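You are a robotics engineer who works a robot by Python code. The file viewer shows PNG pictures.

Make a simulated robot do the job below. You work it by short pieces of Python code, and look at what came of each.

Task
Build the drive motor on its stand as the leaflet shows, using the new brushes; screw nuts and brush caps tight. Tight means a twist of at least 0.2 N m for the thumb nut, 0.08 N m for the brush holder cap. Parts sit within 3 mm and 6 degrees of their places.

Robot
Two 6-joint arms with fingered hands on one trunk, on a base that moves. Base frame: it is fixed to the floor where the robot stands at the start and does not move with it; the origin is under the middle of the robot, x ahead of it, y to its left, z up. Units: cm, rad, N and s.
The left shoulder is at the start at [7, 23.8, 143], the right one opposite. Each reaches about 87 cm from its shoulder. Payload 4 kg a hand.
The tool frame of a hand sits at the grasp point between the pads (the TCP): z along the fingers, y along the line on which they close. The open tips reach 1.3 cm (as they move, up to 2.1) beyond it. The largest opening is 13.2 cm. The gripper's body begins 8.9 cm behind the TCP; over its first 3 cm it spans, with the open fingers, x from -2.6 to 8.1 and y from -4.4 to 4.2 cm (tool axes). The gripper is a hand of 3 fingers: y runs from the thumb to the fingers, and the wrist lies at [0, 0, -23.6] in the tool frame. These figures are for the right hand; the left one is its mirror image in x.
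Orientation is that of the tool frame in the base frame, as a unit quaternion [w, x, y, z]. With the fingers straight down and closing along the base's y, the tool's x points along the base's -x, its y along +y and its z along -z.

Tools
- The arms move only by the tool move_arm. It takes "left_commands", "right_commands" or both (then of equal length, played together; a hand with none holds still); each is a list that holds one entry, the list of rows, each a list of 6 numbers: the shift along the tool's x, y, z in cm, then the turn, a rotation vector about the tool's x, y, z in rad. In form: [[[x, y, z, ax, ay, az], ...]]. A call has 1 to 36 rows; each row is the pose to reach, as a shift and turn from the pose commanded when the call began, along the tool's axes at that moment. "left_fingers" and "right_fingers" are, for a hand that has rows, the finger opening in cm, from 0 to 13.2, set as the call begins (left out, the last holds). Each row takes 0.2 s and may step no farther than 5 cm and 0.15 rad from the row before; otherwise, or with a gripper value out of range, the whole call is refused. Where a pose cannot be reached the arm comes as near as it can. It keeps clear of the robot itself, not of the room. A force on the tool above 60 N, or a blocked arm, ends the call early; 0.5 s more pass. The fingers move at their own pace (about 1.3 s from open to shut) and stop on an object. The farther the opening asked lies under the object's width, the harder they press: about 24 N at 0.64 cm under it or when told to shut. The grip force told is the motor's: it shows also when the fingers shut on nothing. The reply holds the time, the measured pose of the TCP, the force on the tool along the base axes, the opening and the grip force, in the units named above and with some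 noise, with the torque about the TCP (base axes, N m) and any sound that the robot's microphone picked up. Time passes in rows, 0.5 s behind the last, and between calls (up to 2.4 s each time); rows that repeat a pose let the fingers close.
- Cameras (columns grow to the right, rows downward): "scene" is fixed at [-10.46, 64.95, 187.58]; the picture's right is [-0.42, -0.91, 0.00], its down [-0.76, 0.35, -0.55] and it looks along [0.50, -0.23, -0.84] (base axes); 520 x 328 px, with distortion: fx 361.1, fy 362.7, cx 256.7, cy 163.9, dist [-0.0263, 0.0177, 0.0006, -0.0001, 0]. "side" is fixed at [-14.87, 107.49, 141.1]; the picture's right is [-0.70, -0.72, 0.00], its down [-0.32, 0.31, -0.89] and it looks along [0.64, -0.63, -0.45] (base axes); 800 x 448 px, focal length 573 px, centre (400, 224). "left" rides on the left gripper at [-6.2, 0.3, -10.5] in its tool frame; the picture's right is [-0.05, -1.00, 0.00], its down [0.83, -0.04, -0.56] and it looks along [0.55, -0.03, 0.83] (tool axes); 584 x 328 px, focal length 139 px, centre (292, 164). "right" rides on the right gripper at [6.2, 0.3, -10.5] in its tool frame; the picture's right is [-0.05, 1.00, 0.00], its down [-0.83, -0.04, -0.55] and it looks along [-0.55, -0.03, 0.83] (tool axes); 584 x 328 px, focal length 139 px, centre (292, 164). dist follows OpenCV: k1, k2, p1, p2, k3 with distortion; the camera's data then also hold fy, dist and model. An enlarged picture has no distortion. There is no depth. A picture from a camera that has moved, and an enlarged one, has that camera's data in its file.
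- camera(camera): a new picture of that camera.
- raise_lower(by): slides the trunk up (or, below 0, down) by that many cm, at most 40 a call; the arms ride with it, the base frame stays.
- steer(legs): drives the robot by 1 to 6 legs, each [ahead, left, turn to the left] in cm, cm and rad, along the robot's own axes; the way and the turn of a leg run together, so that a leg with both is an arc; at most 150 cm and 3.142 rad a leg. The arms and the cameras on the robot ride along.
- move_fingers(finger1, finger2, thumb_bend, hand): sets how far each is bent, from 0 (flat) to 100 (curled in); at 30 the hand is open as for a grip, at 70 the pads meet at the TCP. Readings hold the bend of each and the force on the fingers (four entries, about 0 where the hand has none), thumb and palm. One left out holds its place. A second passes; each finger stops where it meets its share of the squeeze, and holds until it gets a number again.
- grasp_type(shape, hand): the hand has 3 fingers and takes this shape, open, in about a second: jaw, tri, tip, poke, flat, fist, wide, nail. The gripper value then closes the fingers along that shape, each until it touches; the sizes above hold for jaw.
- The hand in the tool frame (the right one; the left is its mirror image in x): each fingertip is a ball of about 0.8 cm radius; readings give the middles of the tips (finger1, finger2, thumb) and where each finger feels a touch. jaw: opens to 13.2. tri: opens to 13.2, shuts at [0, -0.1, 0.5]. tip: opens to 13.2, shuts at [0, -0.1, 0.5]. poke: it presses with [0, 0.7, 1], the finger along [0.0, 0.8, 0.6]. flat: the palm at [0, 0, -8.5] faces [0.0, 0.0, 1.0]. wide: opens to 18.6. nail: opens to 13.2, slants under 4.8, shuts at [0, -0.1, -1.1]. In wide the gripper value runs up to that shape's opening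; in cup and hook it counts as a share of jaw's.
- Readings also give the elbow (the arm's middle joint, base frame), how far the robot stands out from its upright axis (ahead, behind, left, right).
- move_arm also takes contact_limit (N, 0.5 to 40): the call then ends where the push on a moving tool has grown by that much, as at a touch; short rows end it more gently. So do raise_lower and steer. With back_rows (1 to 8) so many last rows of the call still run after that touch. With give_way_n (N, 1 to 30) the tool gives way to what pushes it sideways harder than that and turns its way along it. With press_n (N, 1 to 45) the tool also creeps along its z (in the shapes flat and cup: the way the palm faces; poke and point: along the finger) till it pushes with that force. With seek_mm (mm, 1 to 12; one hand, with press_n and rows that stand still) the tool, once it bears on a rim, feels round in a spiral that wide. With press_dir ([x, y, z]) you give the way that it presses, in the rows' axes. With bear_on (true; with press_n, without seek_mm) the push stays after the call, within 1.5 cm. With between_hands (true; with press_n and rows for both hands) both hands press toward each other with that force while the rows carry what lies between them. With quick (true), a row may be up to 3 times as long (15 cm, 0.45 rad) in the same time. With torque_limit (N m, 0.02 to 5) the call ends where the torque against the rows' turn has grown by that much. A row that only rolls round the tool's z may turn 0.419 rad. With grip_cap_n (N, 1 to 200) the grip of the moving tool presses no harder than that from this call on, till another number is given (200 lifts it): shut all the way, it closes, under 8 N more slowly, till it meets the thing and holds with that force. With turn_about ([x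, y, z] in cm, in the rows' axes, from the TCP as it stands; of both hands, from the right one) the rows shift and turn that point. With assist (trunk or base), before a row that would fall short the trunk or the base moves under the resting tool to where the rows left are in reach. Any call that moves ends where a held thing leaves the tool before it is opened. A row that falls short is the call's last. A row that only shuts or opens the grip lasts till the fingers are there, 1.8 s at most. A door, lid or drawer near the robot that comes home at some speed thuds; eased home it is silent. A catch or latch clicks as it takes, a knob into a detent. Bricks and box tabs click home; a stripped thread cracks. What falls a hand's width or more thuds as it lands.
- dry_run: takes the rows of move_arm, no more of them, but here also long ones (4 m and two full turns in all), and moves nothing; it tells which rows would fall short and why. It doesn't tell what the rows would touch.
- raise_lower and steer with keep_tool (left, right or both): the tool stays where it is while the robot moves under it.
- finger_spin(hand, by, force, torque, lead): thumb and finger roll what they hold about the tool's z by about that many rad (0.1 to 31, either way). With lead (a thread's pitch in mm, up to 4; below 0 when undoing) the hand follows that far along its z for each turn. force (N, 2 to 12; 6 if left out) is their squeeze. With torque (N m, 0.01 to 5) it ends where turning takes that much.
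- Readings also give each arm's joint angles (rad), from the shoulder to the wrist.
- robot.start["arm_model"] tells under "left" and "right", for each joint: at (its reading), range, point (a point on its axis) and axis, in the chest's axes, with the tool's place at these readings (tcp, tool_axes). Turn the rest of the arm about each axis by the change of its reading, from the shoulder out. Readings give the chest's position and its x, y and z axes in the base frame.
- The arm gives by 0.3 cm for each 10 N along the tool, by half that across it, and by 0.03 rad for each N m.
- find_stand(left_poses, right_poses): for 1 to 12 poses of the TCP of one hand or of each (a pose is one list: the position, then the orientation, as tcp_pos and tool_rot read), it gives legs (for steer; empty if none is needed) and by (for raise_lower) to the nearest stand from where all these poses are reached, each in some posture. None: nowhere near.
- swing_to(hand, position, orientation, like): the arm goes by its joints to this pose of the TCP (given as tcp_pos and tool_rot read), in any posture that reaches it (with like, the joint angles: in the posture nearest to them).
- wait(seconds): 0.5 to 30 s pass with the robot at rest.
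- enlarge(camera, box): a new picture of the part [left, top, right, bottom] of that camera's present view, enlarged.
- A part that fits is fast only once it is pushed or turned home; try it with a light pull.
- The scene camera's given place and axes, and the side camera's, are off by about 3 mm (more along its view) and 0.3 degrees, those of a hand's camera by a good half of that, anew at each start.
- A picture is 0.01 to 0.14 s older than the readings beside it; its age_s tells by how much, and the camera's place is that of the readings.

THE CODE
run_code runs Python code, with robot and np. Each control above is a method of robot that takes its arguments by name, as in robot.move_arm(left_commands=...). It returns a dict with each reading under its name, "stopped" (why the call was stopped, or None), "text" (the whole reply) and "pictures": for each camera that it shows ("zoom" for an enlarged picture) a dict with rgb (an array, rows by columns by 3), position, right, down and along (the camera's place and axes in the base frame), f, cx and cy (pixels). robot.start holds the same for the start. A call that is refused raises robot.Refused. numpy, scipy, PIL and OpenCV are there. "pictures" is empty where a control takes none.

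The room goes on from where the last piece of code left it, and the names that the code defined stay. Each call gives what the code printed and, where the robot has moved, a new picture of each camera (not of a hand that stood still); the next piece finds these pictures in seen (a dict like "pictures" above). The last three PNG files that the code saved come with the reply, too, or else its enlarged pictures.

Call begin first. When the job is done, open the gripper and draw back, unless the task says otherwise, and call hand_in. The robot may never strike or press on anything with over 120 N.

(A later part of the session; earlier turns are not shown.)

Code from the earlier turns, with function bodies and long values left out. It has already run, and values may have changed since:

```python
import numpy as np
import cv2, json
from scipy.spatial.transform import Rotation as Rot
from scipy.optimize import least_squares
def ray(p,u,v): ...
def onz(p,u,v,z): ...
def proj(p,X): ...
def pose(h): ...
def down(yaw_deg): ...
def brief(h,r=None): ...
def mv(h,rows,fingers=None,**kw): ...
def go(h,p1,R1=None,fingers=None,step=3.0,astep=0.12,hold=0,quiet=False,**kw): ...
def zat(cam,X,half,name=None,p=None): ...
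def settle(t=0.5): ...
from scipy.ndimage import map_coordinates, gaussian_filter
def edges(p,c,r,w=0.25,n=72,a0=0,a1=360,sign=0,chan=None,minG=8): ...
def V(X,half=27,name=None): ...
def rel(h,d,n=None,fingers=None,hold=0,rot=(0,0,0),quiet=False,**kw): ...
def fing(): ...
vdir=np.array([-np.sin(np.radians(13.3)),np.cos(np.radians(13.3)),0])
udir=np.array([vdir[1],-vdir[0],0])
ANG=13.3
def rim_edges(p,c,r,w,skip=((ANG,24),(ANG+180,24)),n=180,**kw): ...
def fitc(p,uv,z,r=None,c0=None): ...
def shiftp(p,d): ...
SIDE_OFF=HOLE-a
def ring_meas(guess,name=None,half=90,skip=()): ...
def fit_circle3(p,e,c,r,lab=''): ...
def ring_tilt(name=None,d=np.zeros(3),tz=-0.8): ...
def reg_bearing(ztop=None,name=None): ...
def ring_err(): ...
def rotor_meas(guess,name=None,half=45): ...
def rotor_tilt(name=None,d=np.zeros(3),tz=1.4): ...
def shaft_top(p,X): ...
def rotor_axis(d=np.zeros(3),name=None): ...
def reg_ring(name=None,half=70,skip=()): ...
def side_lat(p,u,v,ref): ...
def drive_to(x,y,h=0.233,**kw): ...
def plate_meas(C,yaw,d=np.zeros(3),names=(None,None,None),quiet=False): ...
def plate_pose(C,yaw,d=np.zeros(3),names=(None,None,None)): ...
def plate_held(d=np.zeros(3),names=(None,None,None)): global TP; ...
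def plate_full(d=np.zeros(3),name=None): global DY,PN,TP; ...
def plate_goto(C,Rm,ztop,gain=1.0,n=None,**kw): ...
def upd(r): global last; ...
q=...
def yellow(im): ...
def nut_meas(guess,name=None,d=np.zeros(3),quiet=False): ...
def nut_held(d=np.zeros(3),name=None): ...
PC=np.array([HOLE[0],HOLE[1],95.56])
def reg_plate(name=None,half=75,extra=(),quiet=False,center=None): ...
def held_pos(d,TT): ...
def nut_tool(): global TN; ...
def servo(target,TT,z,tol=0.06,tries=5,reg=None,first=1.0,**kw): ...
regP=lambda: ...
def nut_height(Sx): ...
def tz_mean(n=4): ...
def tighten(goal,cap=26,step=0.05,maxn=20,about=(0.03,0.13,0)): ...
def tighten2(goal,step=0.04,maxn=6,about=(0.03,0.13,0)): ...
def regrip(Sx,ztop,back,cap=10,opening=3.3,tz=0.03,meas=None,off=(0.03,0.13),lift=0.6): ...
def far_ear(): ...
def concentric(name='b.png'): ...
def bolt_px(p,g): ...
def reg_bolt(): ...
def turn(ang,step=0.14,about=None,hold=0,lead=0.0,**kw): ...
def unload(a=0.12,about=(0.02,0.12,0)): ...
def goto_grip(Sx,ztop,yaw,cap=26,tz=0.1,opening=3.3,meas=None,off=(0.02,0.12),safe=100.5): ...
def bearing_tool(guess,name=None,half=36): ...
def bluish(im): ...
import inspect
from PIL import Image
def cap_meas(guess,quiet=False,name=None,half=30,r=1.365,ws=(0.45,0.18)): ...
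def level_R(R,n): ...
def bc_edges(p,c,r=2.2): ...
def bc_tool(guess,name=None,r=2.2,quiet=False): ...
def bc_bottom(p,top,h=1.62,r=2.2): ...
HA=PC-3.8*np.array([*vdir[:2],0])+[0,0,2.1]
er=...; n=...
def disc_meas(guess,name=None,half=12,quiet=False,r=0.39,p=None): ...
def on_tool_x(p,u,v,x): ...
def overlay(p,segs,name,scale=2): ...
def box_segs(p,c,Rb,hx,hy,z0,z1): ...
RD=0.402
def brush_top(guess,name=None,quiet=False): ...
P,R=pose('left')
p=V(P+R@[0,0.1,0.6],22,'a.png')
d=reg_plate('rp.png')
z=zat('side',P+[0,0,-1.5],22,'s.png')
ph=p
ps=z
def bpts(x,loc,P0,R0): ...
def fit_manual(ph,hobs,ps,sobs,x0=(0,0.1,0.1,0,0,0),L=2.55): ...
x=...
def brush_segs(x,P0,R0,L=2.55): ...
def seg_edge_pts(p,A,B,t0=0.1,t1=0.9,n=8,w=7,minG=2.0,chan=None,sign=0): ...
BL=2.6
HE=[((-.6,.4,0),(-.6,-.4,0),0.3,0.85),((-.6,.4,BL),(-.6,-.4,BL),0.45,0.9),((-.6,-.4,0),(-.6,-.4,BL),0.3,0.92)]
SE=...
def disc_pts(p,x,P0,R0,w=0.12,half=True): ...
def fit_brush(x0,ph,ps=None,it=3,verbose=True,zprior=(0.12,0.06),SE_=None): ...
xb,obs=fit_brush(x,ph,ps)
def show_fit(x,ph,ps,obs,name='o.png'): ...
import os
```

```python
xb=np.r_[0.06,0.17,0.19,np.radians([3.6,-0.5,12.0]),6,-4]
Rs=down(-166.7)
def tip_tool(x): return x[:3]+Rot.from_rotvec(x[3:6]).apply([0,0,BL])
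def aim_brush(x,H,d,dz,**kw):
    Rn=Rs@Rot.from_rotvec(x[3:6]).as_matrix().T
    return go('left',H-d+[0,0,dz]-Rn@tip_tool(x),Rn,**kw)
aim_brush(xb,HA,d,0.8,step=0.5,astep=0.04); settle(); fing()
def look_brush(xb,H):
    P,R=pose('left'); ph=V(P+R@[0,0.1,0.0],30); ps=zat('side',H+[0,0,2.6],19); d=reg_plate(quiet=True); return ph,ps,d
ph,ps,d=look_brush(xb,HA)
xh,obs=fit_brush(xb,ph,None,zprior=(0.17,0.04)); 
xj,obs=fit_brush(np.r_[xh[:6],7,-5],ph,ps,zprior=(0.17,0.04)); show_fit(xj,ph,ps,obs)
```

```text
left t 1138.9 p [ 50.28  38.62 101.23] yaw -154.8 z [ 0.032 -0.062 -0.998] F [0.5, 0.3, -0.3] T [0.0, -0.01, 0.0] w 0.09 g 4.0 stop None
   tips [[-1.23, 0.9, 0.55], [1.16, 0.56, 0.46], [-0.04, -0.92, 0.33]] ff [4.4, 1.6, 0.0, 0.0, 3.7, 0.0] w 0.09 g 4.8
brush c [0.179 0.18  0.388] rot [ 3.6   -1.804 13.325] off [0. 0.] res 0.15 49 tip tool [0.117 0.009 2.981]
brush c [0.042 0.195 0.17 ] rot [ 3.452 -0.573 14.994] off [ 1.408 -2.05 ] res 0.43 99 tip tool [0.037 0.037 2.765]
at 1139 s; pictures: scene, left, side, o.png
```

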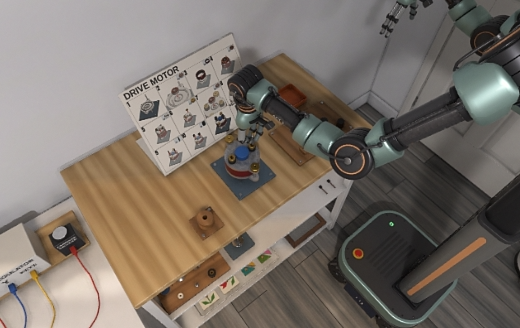

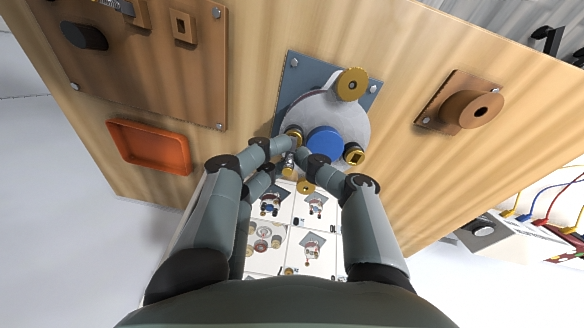

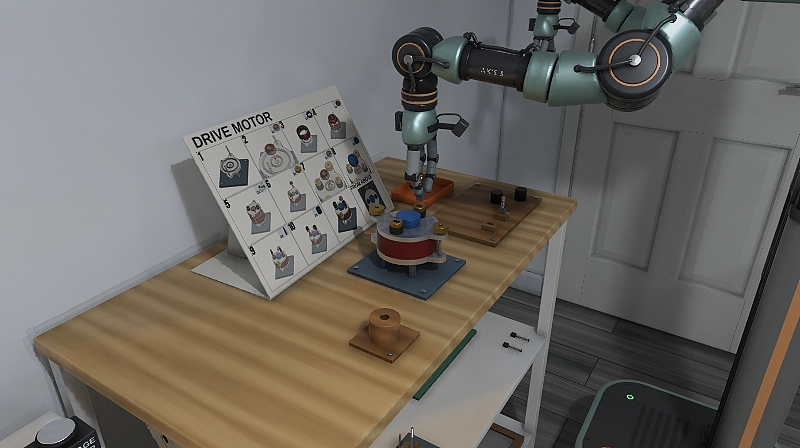

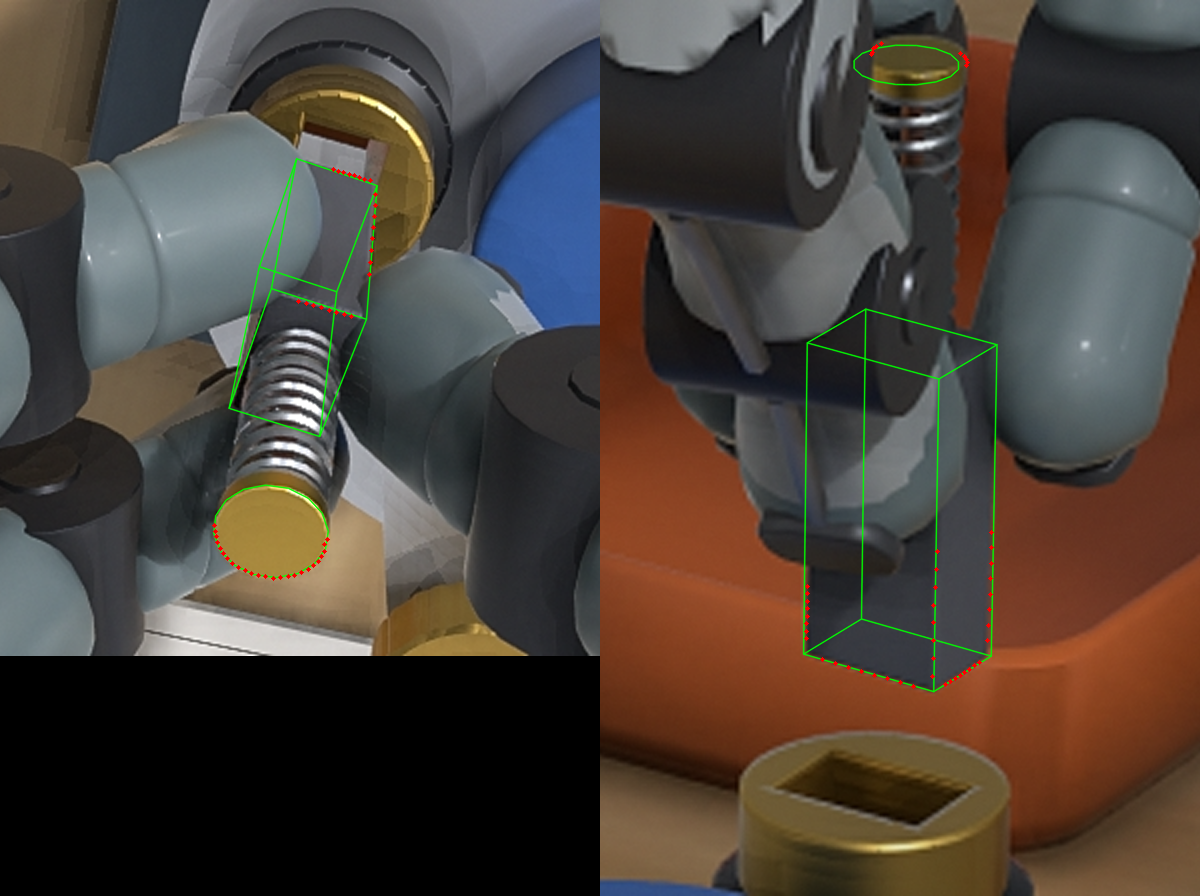

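```python
U3=np.array([udir[0],udir[1],0.]); V3=np.array([vdir[0],vdir[1],0.])
HA=PC-3.8*V3+[0,0,2.0]; HB=PC+3.8*V3+[0,0,2.0]
def holder_segs(H,hx=0.63,hy=0.43,r=1.05):
    cs=[H+a*hx*U3+b*hy*V3 for a,b in((-1,-1),(1,-1),(1,1),(-1,1))]
    an=np.linspace(0,2*np.pi,33); cc=[H+r*np.array([np.cos(a),np.sin(a),0])-[0,0,0.04] for a in an]
    return [(cs[i],cs[(i+1)%4]) for i in range(4)]+list(zip(cc[:-1],cc[1:]))
def side_reg(H,half=9):
    q=zat('side',H,half); q=shiftp(q,SIDE_OFF); dd=np.zeros(3)
    for w in (0.3,0.12):
        qq=shiftp(q,dd); e=rim_edges(qq,H-[0,0,0.04],1.05,w,(),n=90,sign=-1,chan=yellow,minG=10)
        f,er=fitc(qq,e,H[2]-0.04,r=1.05,c0=H); dd+=np.r_[H[:2]-f[:2],0]
    return SIDE_OFF+dd,shiftp(q,dd),er,len(e)
so,q,er,n=side_reg(HA); print(so,er,n)
overlay(q,holder_segs(HA),'a.png',1)
phd=shiftp(V(HA-d,14),d); overlay(phd,holder_segs(HA),'b.png',2)
```

```text
Traceback (most recent call last):
  File "code157", line 13, in <module>
    so,q,er,n=side_reg(HA); print(so,er,n)
              ~~~~~~~~^^^^
  File "code157", line 8, in side_reg
    q=zat('side',H,half); q=shiftp(q,SIDE_OFF); dd=np.zeros(3)
                            ~~~~~~^^^^^^^^^^^^
  File "code39", line 4, in shiftp
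    p=dict(p); p['position']=p['position']+d; p['tcp']=p['tcp']+d; return p
                                                       ~^^^^^^^
KeyError: 'tcp'
at 1139 s; pictures: 2123_zoom.png
```

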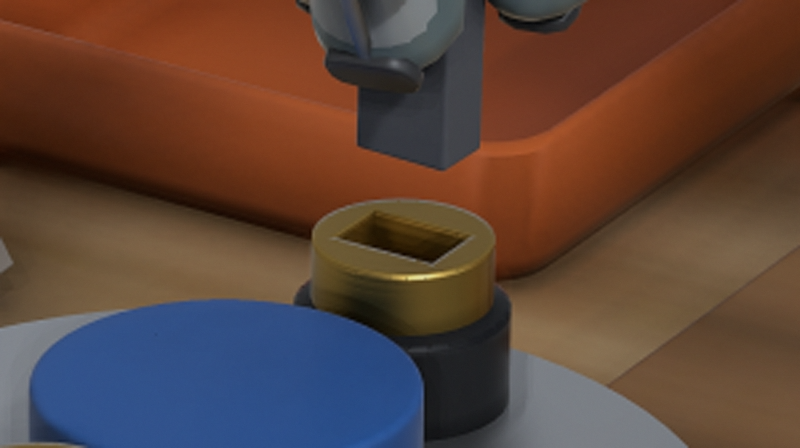

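```python
def shiftp(p,d):
    p=dict(p); p['position']=p['position']+d
    if 'tcp' in p: p['tcp']=p['tcp']+d
    return p
so,q,er,n=side_reg(HA,14); print(so,er,n)
overlay(q,holder_segs(HA),'a.png',1)
phd=shiftp(V(HA-d,14),d); overlay(phd,holder_segs(HA),'b.png',2)
```

```text
[0.047 0.003 0.146] 0.009513830340315721 46
at 1139 s; pictures: a.png, b.png
```

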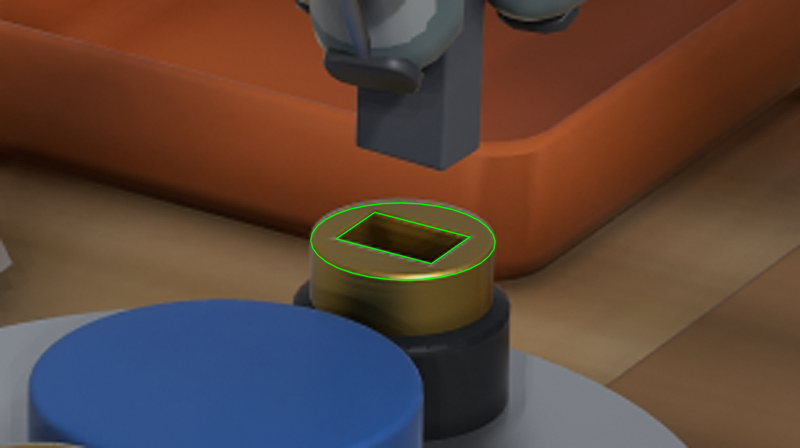

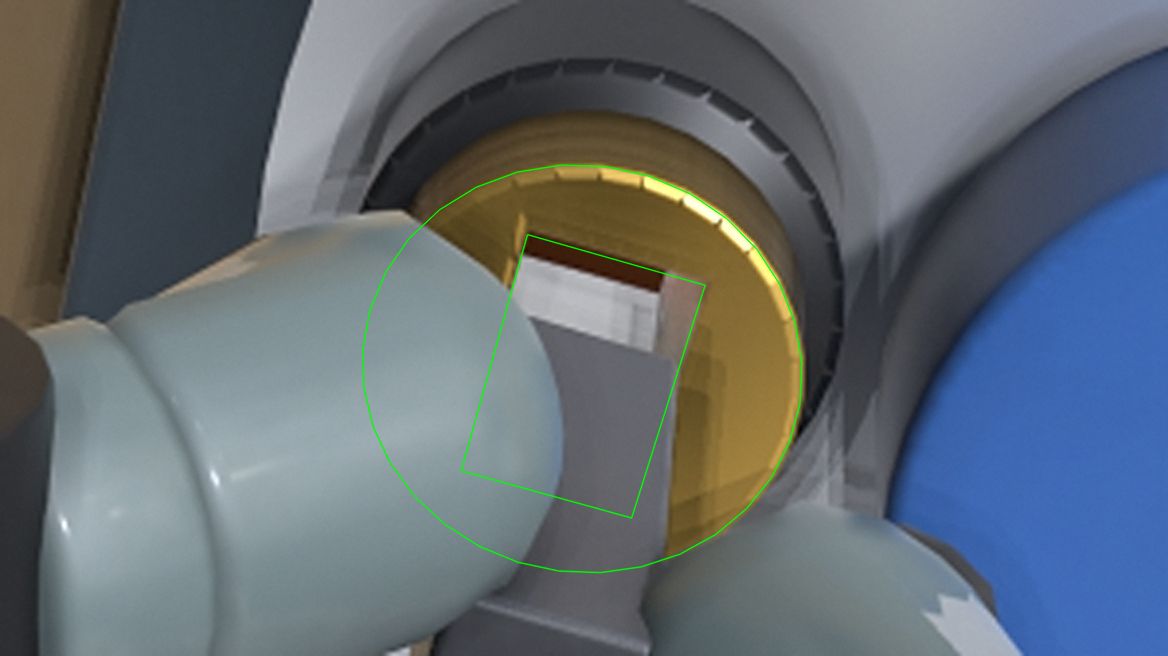

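```python
def fit_brush2(x0,ph,ps,it=3,verbose=True,SE_=None,HE_=None):
    P0,R0=ph['tcp'],ph['R']; x=np.r_[np.array(x0[:6],float),0.6,0.4]
    for k in range(it):
        w=(10,5,4,4)[k]; obs=[]
        for cam,pp,EE in (('h',ph,HE_ or HE),('s',ps,SE_ or SE)):
            for A,B,t0,t1 in EE:
                W=bpts(x,[A,B],P0,R0); obs+=[(cam,A,B,uv) for uv in seg_edge_pts(pp,W[0],W[1],t0,t1,w=w)]
            obs+=[(cam,None,None,uv) for uv in disc_pts(pp,x,P0,R0,w=0.15 if k==0 else 0.08)]
        def rs(x):
            out=[]; q={'h':ph,'s':ps}; sc=np.array([x[6]/0.6,x[7]/0.4,1])
            n=R0@Rot.from_rotvec(x[3:6]).as_matrix()[:,2]; c=bpts(x,[(0,0,-2.28)],P0,R0)[0]
            for cam,A,B,uv in obs:
                pp=q[cam]
                if A is None:
                    o,dd=ray(pp,*uv); s=((c-o)@n)/(dd@n); out.append((np.linalg.norm(o+dd*s-c)-RD)*pp['f']/s*(0.4 if cam=='h' else 0.2))
                else:
                    a,b=proj(pp,bpts(x,[np.array(A)*sc,np.array(B)*sc],P0,R0)); t=(b-a)/np.linalg.norm(b-a); out.append((t[0]*(uv[1]-a[1])-t[1]*(uv[0]-a[0]))*(0.3 if A[2]==0 and B[2]==0 else 1))
            out+=[(x[6]-0.6)/0.01,(x[7]-0.4)/0.01]
            return np.array(out)
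        s=least_squares(rs,x,loss='soft_l1',f_scale=0.6); x=s.x
    dims=x[6:8].copy(); x=np.r_[x[:6],0,0]
    if verbose: print('brush c',x[:3],'rot',np.degrees(x[3:6]),'dims',dims,'res',np.median(np.abs(s.fun)).round(2),len(obs),'tip tool',tip_tool(x))
    return x,obs
def brush_state(x,H,so,name='o.png',**kw):
    P,R=pose('left'); d=reg_plate(quiet=True); ph=shiftp(V(P+R@[0,0.1,0.0],30),d); ps=shiftp(zat('side',H+[0,0,2.5],19),so)
    x,obs=fit_brush2(x,ph,ps,**kw)
    if name: show_fit(x,ph,ps,obs,name)
    tip=ph['tcp']+ph['R']@tip_tool(x); e=tip-H; Rw=ph['R']@Rot.from_rotvec(x[3:6]).as_matrix(); ang=np.degrees(Rot.from_matrix(Rs.T@Rw).as_rotvec())
    print('  tip-slot u,v,z',np.array([e@U3,e@V3,e[2]]),'angles',ang); return x,e,ang,d
xb,e,ang,d=brush_state(xj,HA,so)
```

```text
brush c [0.101 0.184 0.274] rot [ 3.554 -1.322 12.64 ] dims [0.598 0.404] res 0.19 58 tip tool [0.059 0.017 2.868]
  tip-slot u,v,z [0.021 0.079 0.719] angles [-0.378 -0.724  0.778]
at 1139 s; pictures: o.png
```

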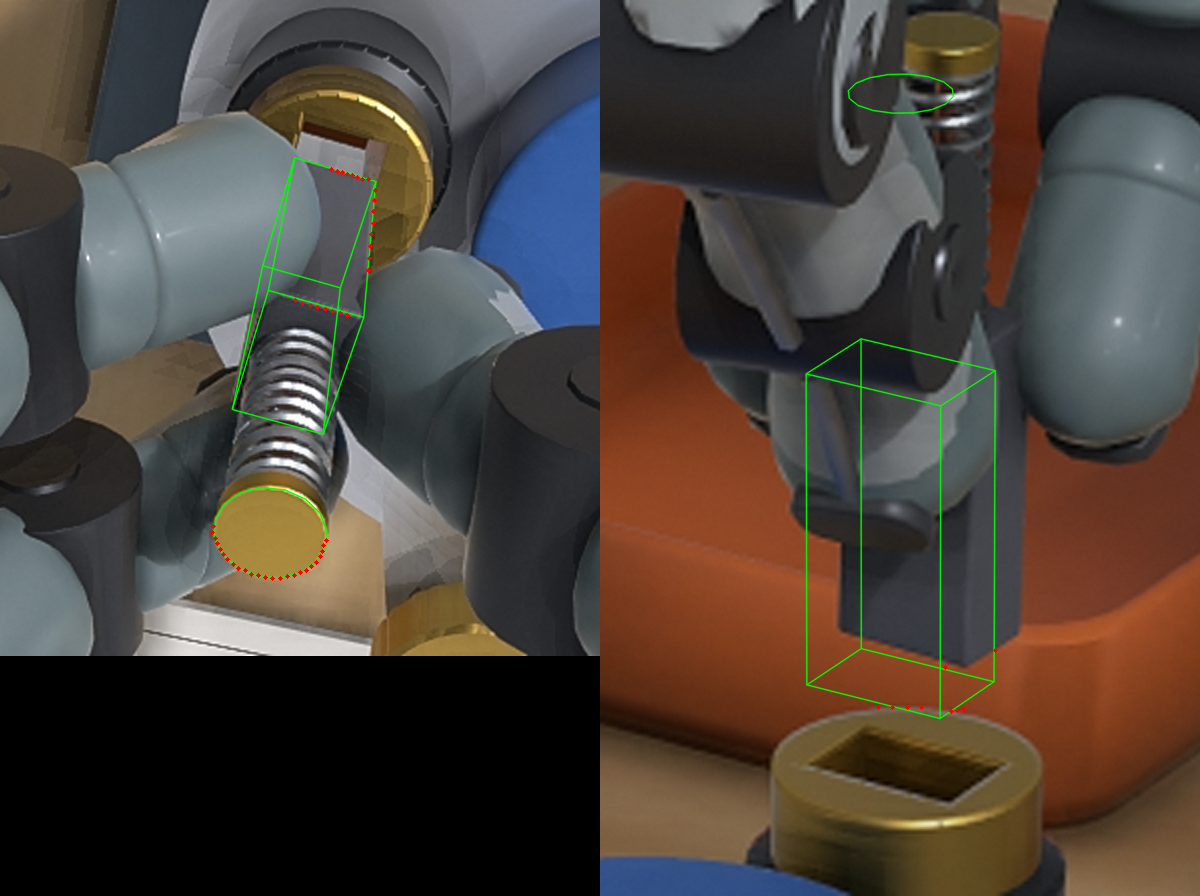

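```python
def fit_brush2(x0,ph,ps,it=4,verbose=True,SE_=None,HE_=None):
    P0,R0=ph['tcp'],ph['R']; x=np.r_[np.array(x0[:6],float),0.6,0.4,RD,RD]
    for k in range(it):
        w=(12,7,4,4)[k]; obs=[]
        for cam,pp,EE in (('h',ph,HE_ or HE),('s',ps,SE_ or SE)):
            for A,B,t0,t1 in EE:
                W=bpts(x,[A,B],P0,R0); obs+=[(cam,A,B,uv) for uv in seg_edge_pts(pp,W[0],W[1],t0,t1,w=w if cam=='s' else min(w,7))]
            obs+=[(cam,None,None,uv) for uv in disc_pts(pp,x,P0,R0,w=0.15 if k<2 else 0.08)]
        def rs(x):
            out=[]; q={'h':ph,'s':ps}; sc=np.array([x[6]/0.6,x[7]/0.4,1])
            n=R0@Rot.from_rotvec(x[3:6]).as_matrix()[:,2]; c=bpts(x,[(0,0,-2.28)],P0,R0)[0]
            for cam,A,B,uv in obs:
                pp=q[cam]
                if A is None:
                    o,dd=ray(pp,*uv); s=((c-o)@n)/(dd@n); out.append((np.linalg.norm(o+dd*s-c)-(x[8] if cam=='h' else x[9]))*pp['f']/s*(0.4 if cam=='h' else 0.2))
                else:
                    a,b=proj(pp,bpts(x,[np.array(A)*sc,np.array(B)*sc],P0,R0)); t=(b-a)/np.linalg.norm(b-a); out.append((t[0]*(uv[1]-a[1])-t[1]*(uv[0]-a[0]))*(0.3 if A[2]==0 and B[2]==0 else 1))
            out+=[(x[6]-0.6)/0.02,(x[7]-0.4)/0.02,(x[8]-RD)/0.03,(x[9]-RD)/0.02]
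            return np.array(out)
        s=least_squares(rs,x,loss='soft_l1',f_scale=0.6); x=s.x
    dims=x[6:].copy(); x=np.r_[x[:6],0,0]
    if verbose: print('brush c',x[:3],'rot',np.degrees(x[3:6]),'dims',dims,'res',np.median(np.abs(s.fun)).round(2),len(obs),'tip tool',tip_tool(x))
    return x,obs
print(d); x0=xb.copy(); x0[:3]+=[-0.22,0,-0.4]
xb,e,ang,d=brush_state(x0,HA,so); print(d)
```

```text
[ 0.149  0.143 -0.14 ]
brush c [-0.041  0.192  0.075] rot [ 3.435 -0.51  15.194] dims [0.58  0.391 0.402 0.404] res 0.22 94 tip tool [-0.043  0.035  2.671]
  tip-slot u,v,z [-0.143 -0.087  1.12 ] angles [-0.393  0.178  3.302]
[ 0.118 -0.008  0.063]
at 1139 s; pictures: o.png
```

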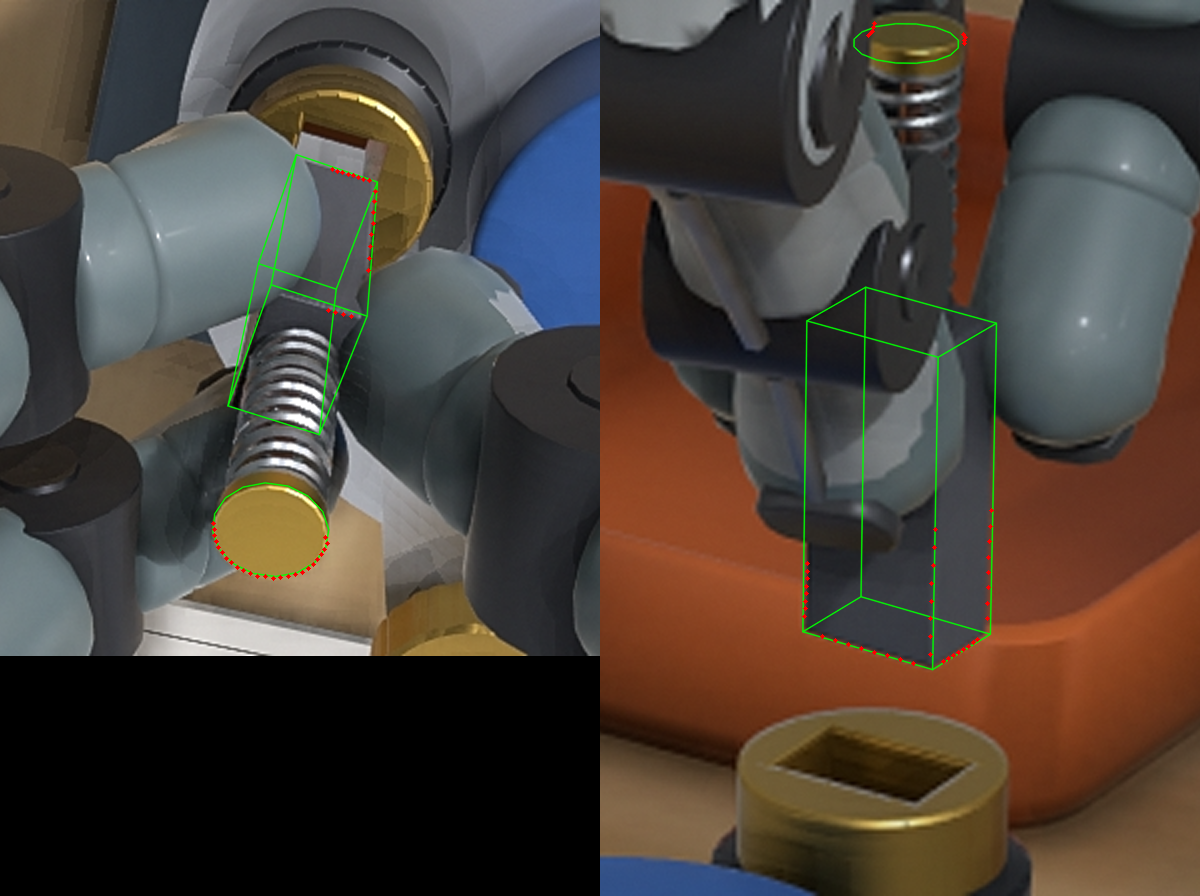

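```python
def reg_holder(H,d0,name=None,verbose=True,arcs=((-60,75),)):
    d=np.array(d0,float); p0=V(H-d,14)
    for w in (14,6,4):
        p=shiftp(p0,d); obs=[]
        A,B=H-0.63*U3-0.43*V3,H-0.63*U3+0.43*V3
        obs+=[(A,B,uv) for uv in seg_edge_pts(p,A,B,0.12,0.7,n=8,w=w,minG=4)]
        # brass rim silhouette on the +v side
        e=edges(p,H-[0,0,0.04],1.05,w*0.012+0.03,n=24,a0=ANG+55,a1=ANG+100,sign=-1,chan=yellow,minG=15)
        def rs(x):
            q=shiftp(p0,np.r_[x,d[2]]); out=[]
            for A,B,uv in obs:
                a,b=proj(q,np.array([A,B])); t=(b-a)/np.linalg.norm(b-a); out.append(t[0]*(uv[1]-a[1])-t[1]*(uv[0]-a[0]))
            out+=[(np.linalg.norm(onz(q,u,v,H[2]-0.04)[:2]-H[:2])-1.05)*100 for u,v in e]
            return np.array(out)
        s=least_squares(rs,d[:2],loss='soft_l1',f_scale=0.7); d[:2]=s.x
    if verbose: print('  regHolder',d,'res',np.median(np.abs(s.fun)).round(2),len(obs),len(e))
    if name: overlay(shiftp(p0,d),holder_segs(H),name,1)
    return d
def brush_state(x,H,so,d0,name='o.png',**kw):
    P,R=pose('left'); d=reg_holder(H,d0,'h.png' if name else None); ph=shiftp(V(P+R@[0,0.1,0.0],30),d); ps=shiftp(zat('side',H+[0,0,2.5],19),so)
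    x,obs=fit_brush2(x,ph,ps,**kw)
    if name: show_fit(x,ph,ps,obs,name)
    tip=ph['tcp']+ph['R']@tip_tool(x); e=tip-H; Rw=ph['R']@Rot.from_rotvec(x[3:6]).as_matrix(); ang=np.degrees(Rot.from_matrix(Rs.T@Rw).as_rotvec())
    print('  tip-slot u,v,z',np.array([e@U3,e@V3,e[2]]),'angles',ang); return x,e,ang,d
xb,e,ang,d=brush_state(xb,HA,so,[0.13,0.0,0.03])
```

```text
regHolder [ 0.032 -0.019  0.03 ] res 1.46 8 24
brush c [-0.014  0.192  0.029] rot [ 3.585  0.693 14.864] dims [0.576 0.394 0.389 0.398] res 0.13 94 tip tool [0.038 0.035 2.623]
  tip-slot u,v,z [-0.15  -0.058  1.134] angles [-0.123  1.344  2.932]
at 1139 s; pictures: h.png, o.png
```

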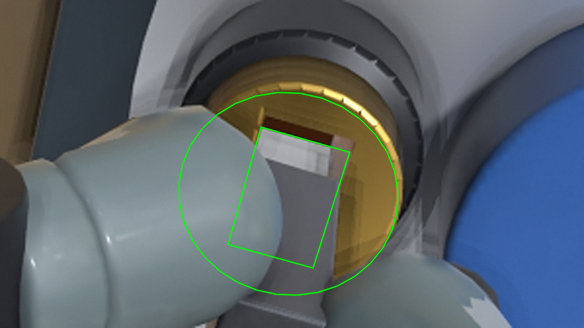

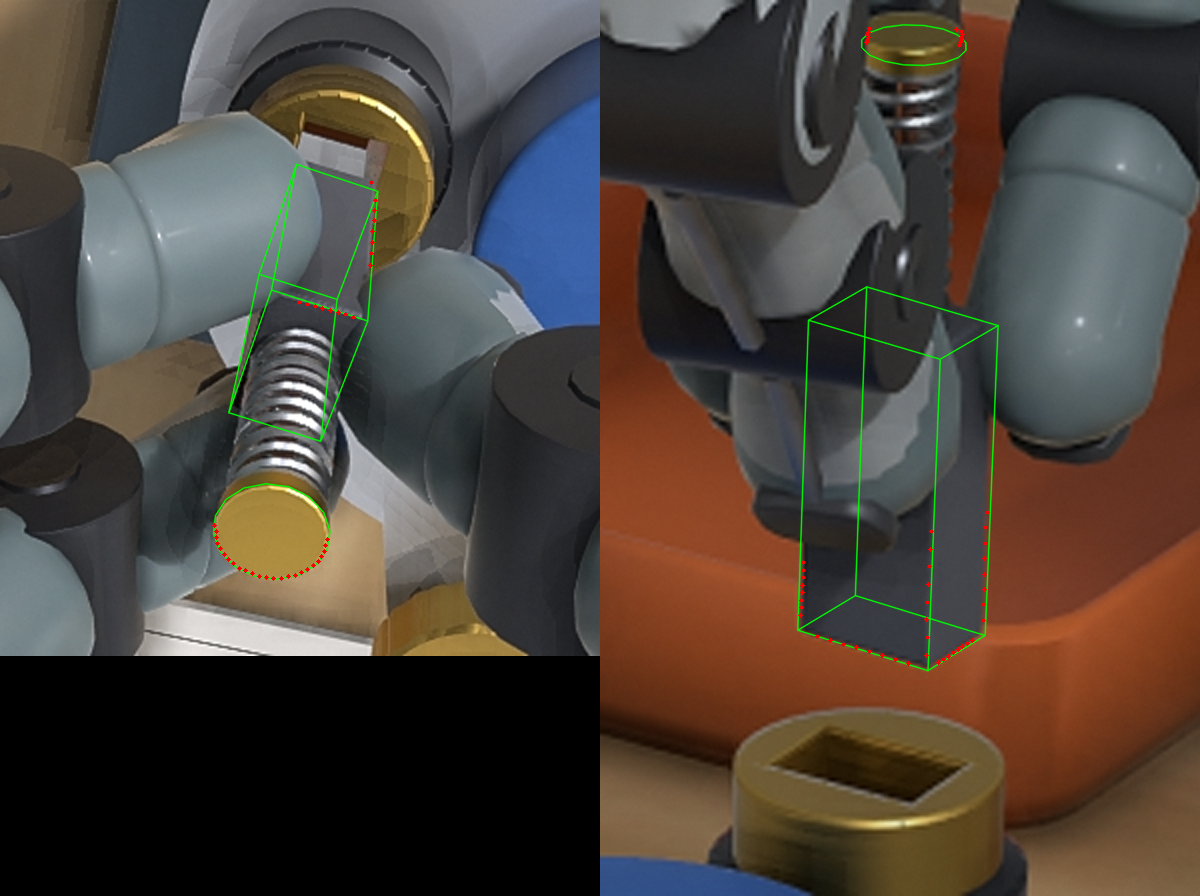

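```python
src=inspect.getsource(reg_holder).replace("n=8,w=w,minG=4)","n=8,w=w,minG=4,chan=yellow)")
exec(src)
xb[3:6]=np.radians([3.5,-0.3,14.0])
xb,e,ang,d=brush_state(xb,HA,so,[0.13,0.0,0.03])
```

```text
regHolder [ 0.148 -0.024  0.03 ] res 0.28 8 24
brush c [-0.054  0.193  0.055] rot [ 3.423 -0.45  15.142] dims [0.58  0.392 0.401 0.408] res 0.19 96 tip tool [-0.054  0.037  2.65 ]
  tip-slot u,v,z [-0.128 -0.113  1.108] angles [-0.4    0.237  3.248]
at 1139 s; pictures: h.png, o.png
```

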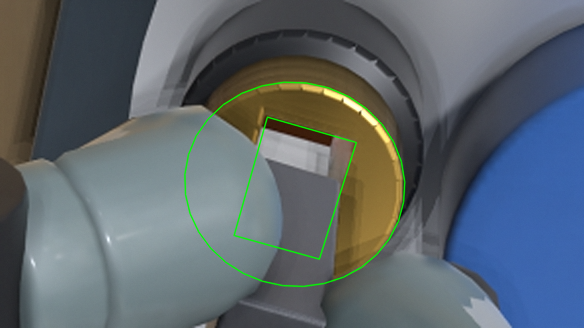

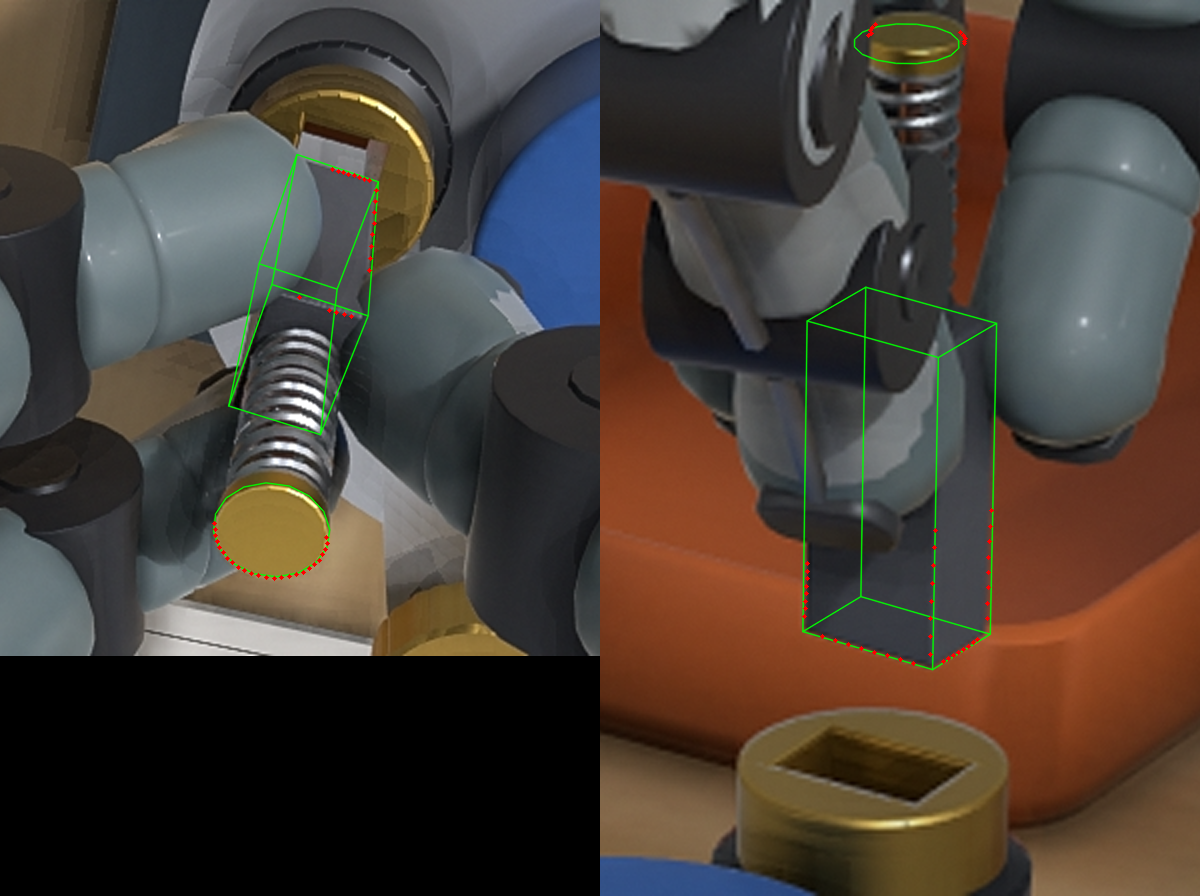

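```python
def reg_holder(H,d0,name=None,verbose=True):
    d=np.array(d0,float); p0=V(H-d,14)
    for w in (14,6,4):
        p=shiftp(p0,d); obs=[]
        A,B=H-0.63*U3-0.43*V3,H-0.63*U3+0.43*V3
        obs+=[(A,B,uv) for uv in seg_edge_pts(p,A,B,0.12,0.7,n=8,w=w,minG=4,chan=yellow)]
        e=edges(p,H-[0,0,0.04],1.07,w*0.012+0.03,n=24,a0=ANG+55,a1=ANG+100,sign=-1,chan=yellow,minG=15)
        def rs(x):
            q=shiftp(p0,np.r_[x,d[2]]); out=[]
            for A,B,uv in obs:
                a,b=proj(q,np.array([A,B])); t=(b-a)/np.linalg.norm(b-a); out.append(t[0]*(uv[1]-a[1])-t[1]*(uv[0]-a[0]))
            out+=[(np.linalg.norm(onz(q,u,v,H[2]-0.04)[:2]-H[:2])-1.075)*100 for u,v in e]
            return np.array(out)
        s=least_squares(rs,d[:2],loss='soft_l1',f_scale=0.7); d[:2]=s.x
    if verbose: print('  regHolder',d,'res',np.median(np.abs(s.fun)).round(2),len(obs),len(e))
    if name: overlay(shiftp(p0,d),holder_segs(H),name,2)
    return d
def move_tip(x,dv,ang=(0,0,0),n=3,**kw):
    P,R=pose('left'); rv=R.T@(Rs@np.radians(ang)); dt=R.T@np.array(dv,float)
    rows=[[float(q) for q in np.r_[dt*(i+1)/n,rv*(i+1)/n]] for i in range(n)]
    r=mv('left',rows,None,turn_about=[float(q) for q in tip_tool(x)],**kw); return r
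move_tip(xb,0.128*U3+0.09*V3+[0,0,-0.75],(0.3,-0.3,-2.2),n=4,contact_limit=2.5); settle(); brief('left'); fing()
xb,e,ang,d=brush_state(xb,HA,so,d)
```

```text
left t 1141.1 p [ 50.6   38.77 100.48] yaw -152.5 z [ 0.025 -0.052 -0.998] F [0.1, 0.7, -0.3] T [-0.03, -0.01, -0.02] w 0.09 g 4.1 stop None
   tips [[-1.23, 0.9, 0.55], [1.16, 0.56, 0.46], [-0.04, -0.92, 0.33]] ff [4.4, 1.5, 0.0, 0.0, 3.6, 0.0] w 0.09 g 4.1
  regHolder [ 0.058 -0.066  0.03 ] res 0.48 8 13
brush c [-0.043  0.19   0.079] rot [ 3.502 -0.687 14.577] dims [0.581 0.395 0.402 0.411] res 0.28 87 tip tool [-0.054  0.029  2.674]
  tip-slot u,v,z [ 0.027 -0.07   0.338] angles [ 0.175 -0.385  0.353]
at 1141 s; pictures: scene, left, side, h.png, o.png
```

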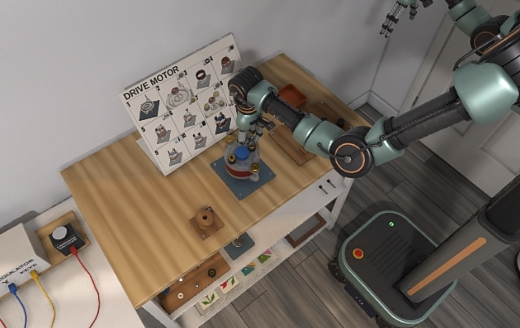

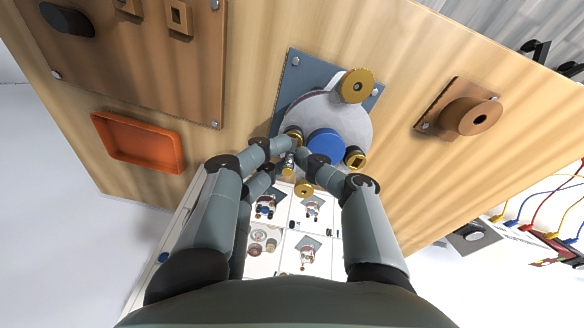

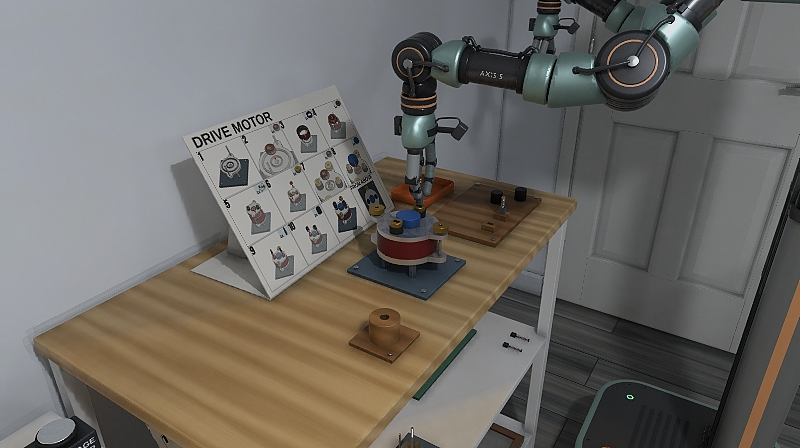

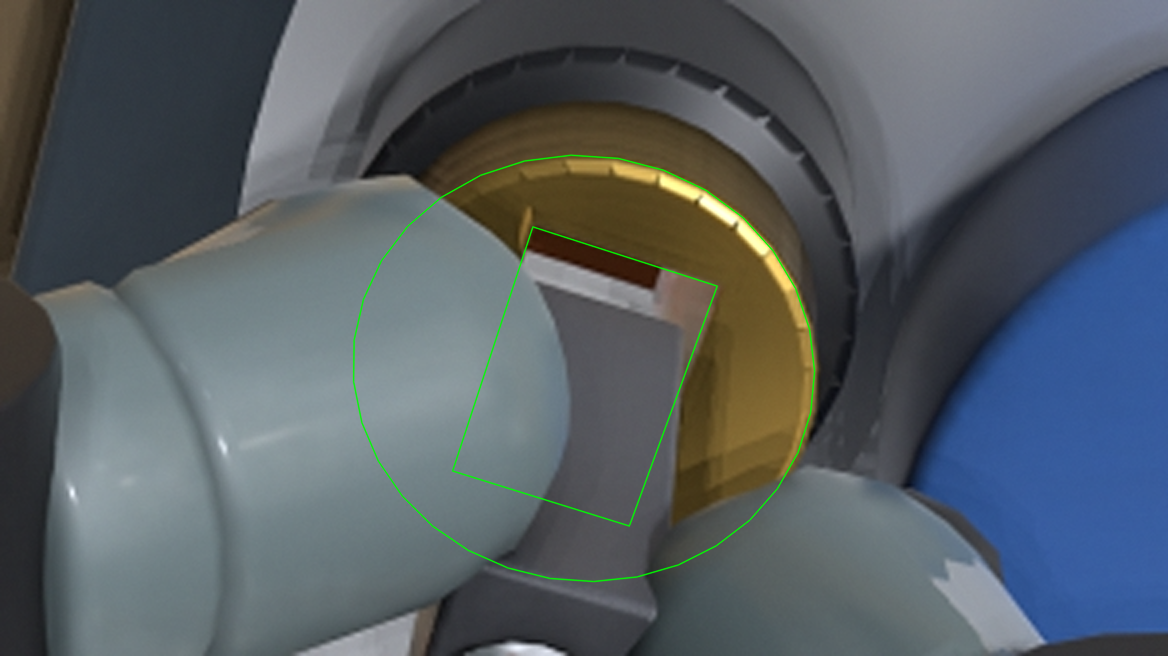

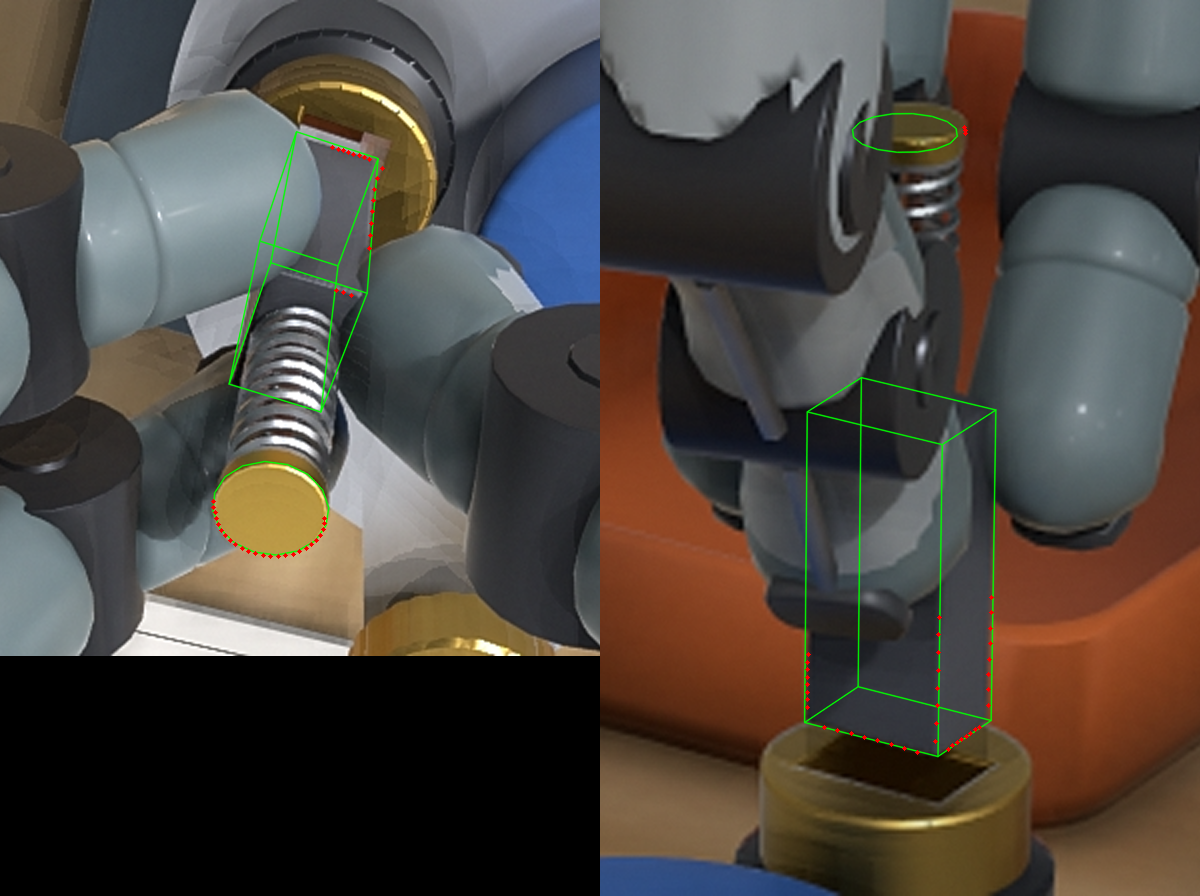

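```python
for i in range(4):
    move_tip(xb,-0.8*np.array([e[0],e[1],0])+[0,0,(0.25-e[2]) if abs(e[2]-0.25)>0.08 else 0],n=2,contact_limit=2.5); settle()
    xb,e,ang,d=brush_state(xb,HA,so,d,name=None)
    if np.hypot(*e[:2])<0.045: break
r=move_tip(xb,[-0.5*e[0],-0.5*e[1],-e[2]-0.45],n=7,contact_limit=2.0); brief('left'); settle(); fing()
P,R=pose('left'); p=V(P+R@[0,0.1,1.2],22,'a.png'); z=zat('side',HA+[0,0,1.5],16,'s.png')
```

```text
regHolder [ 0.074 -0.056  0.03 ] res 0.34 8 12
brush c [-0.057  0.085  0.088] rot [ 0.656 -1.314 16.131] dims [0.587 0.381 0.392 0.411] res 0.23 93 tip tool [-0.112  0.047  2.687]
  tip-slot u,v,z [-0.044 -0.019  0.29 ] angles [-2.711 -0.604  1.912]
  regHolder [ 0.073 -0.058  0.03 ] res 0.36 8 12
brush c [-0.057  0.082  0.086] rot [ 0.718 -1.316 16.053] dims [0.587 0.381 0.391 0.414] res 0.24 95 tip tool [-0.112  0.042  2.685]
  tip-slot u,v,z [-0.047 -0.016  0.292] angles [-2.65  -0.619  1.836]
  regHolder [ 0.173 -0.064  0.03 ] res 0.36 8 14
brush c [-0.01   0.177  0.146] rot [ 0.296 -1.216 16.148] dims [0.58  0.394 0.402 0.411] res 0.29 88 tip tool [-0.063  0.156  2.745]
  tip-slot u,v,z [ 0.088 -0.123  0.21 ] angles [-3.092 -0.513  1.899]
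  regHolder [0.042 0.034 0.03 ] res 0.44 8 18
brush c [0.042 0.173 0.292] rot [ 0.107 -3.411 14.001] dims [0.578 0.407 0.399 0.391] res 0.27 86 tip tool [-0.111  0.15   2.887]
  tip-slot u,v,z [ 0.039 -0.012  0.017] angles [-3.554 -2.66  -0.157]
left t 1147.4 p [ 50.42  39.   100.06] yaw -152.5 z [ 0.024 -0.054 -0.998] F [-0.3, -0.5, 0.0] T [0.0, 0.04, 0.03] w 0.0 g 4.1 stop None
   tips [[-1.23, 0.9, 0.55], [1.21, 0.64, 0.47], [0.03, -0.92, 0.37]] ff [4.5, 1.6, 0.1, 0.0, 3.9, 0.0] w 0.0 g 4.8
at 1148 s; pictures: scene, left, side, a.png, s.png
```

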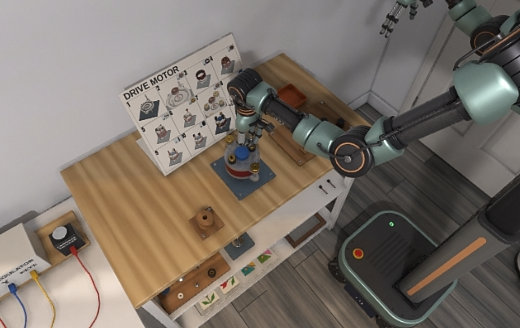

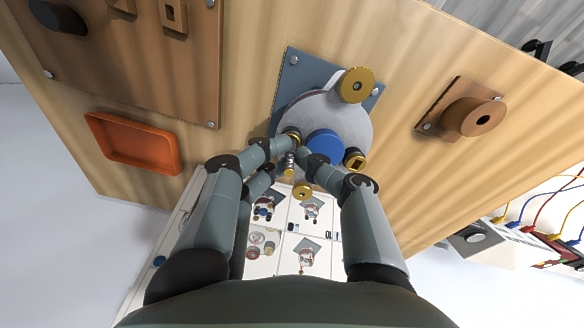

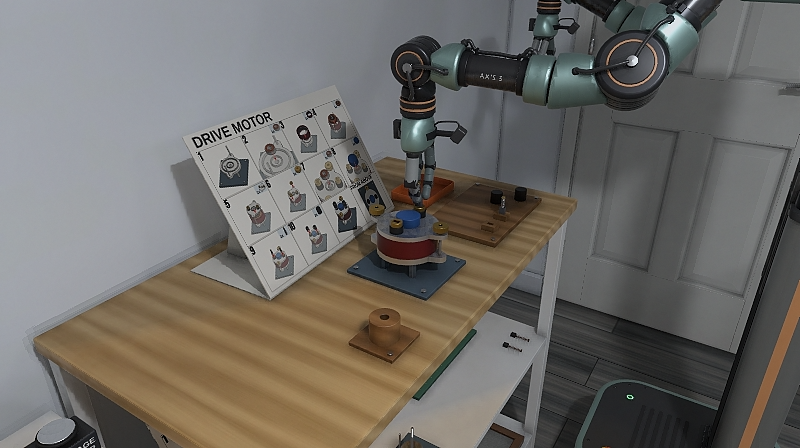

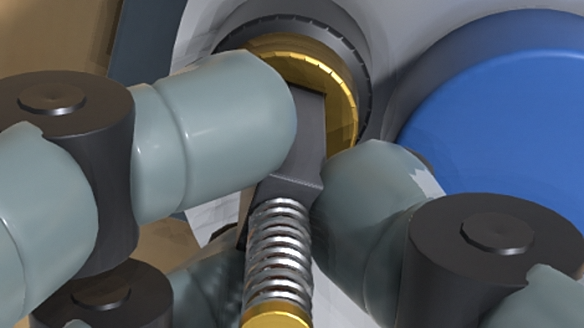

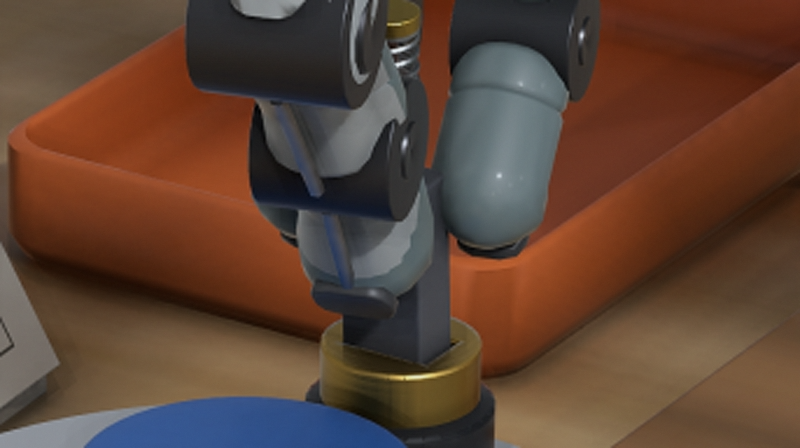

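```python
HE2=[((-.6,.4,0),(-.6,-.4,0),0.3,0.85),((-.6,-.4,0),(-.6,-.4,BL),0.25,0.8)]
SE2=[((.6,-.4,0),(.6,-.4,BL),0.74,0.84),((-.6,.4,0),(-.6,.4,BL),0.5,0.82),((-.6,-.4,0),(-.6,-.4,BL),0.6,0.85)]
x2,e2,ang2,d=brush_state(xb,HA,so,d,SE_=SE2,HE_=HE2)
```

```text
regHolder [0.076 0.031 0.03 ] res 3.44 4 9
brush c [-0.047  0.18   0.049] rot [-0.108 -1.894 14.647] dims [0.576 0.404 0.385 0.405] res 0.13 76 tip tool [-0.133  0.173  2.648]
  tip-slot u,v,z [-0.033  0.109 -0.104] angles [-3.666 -1.226  0.457]
at 1148 s; pictures: h.png, o.png
```

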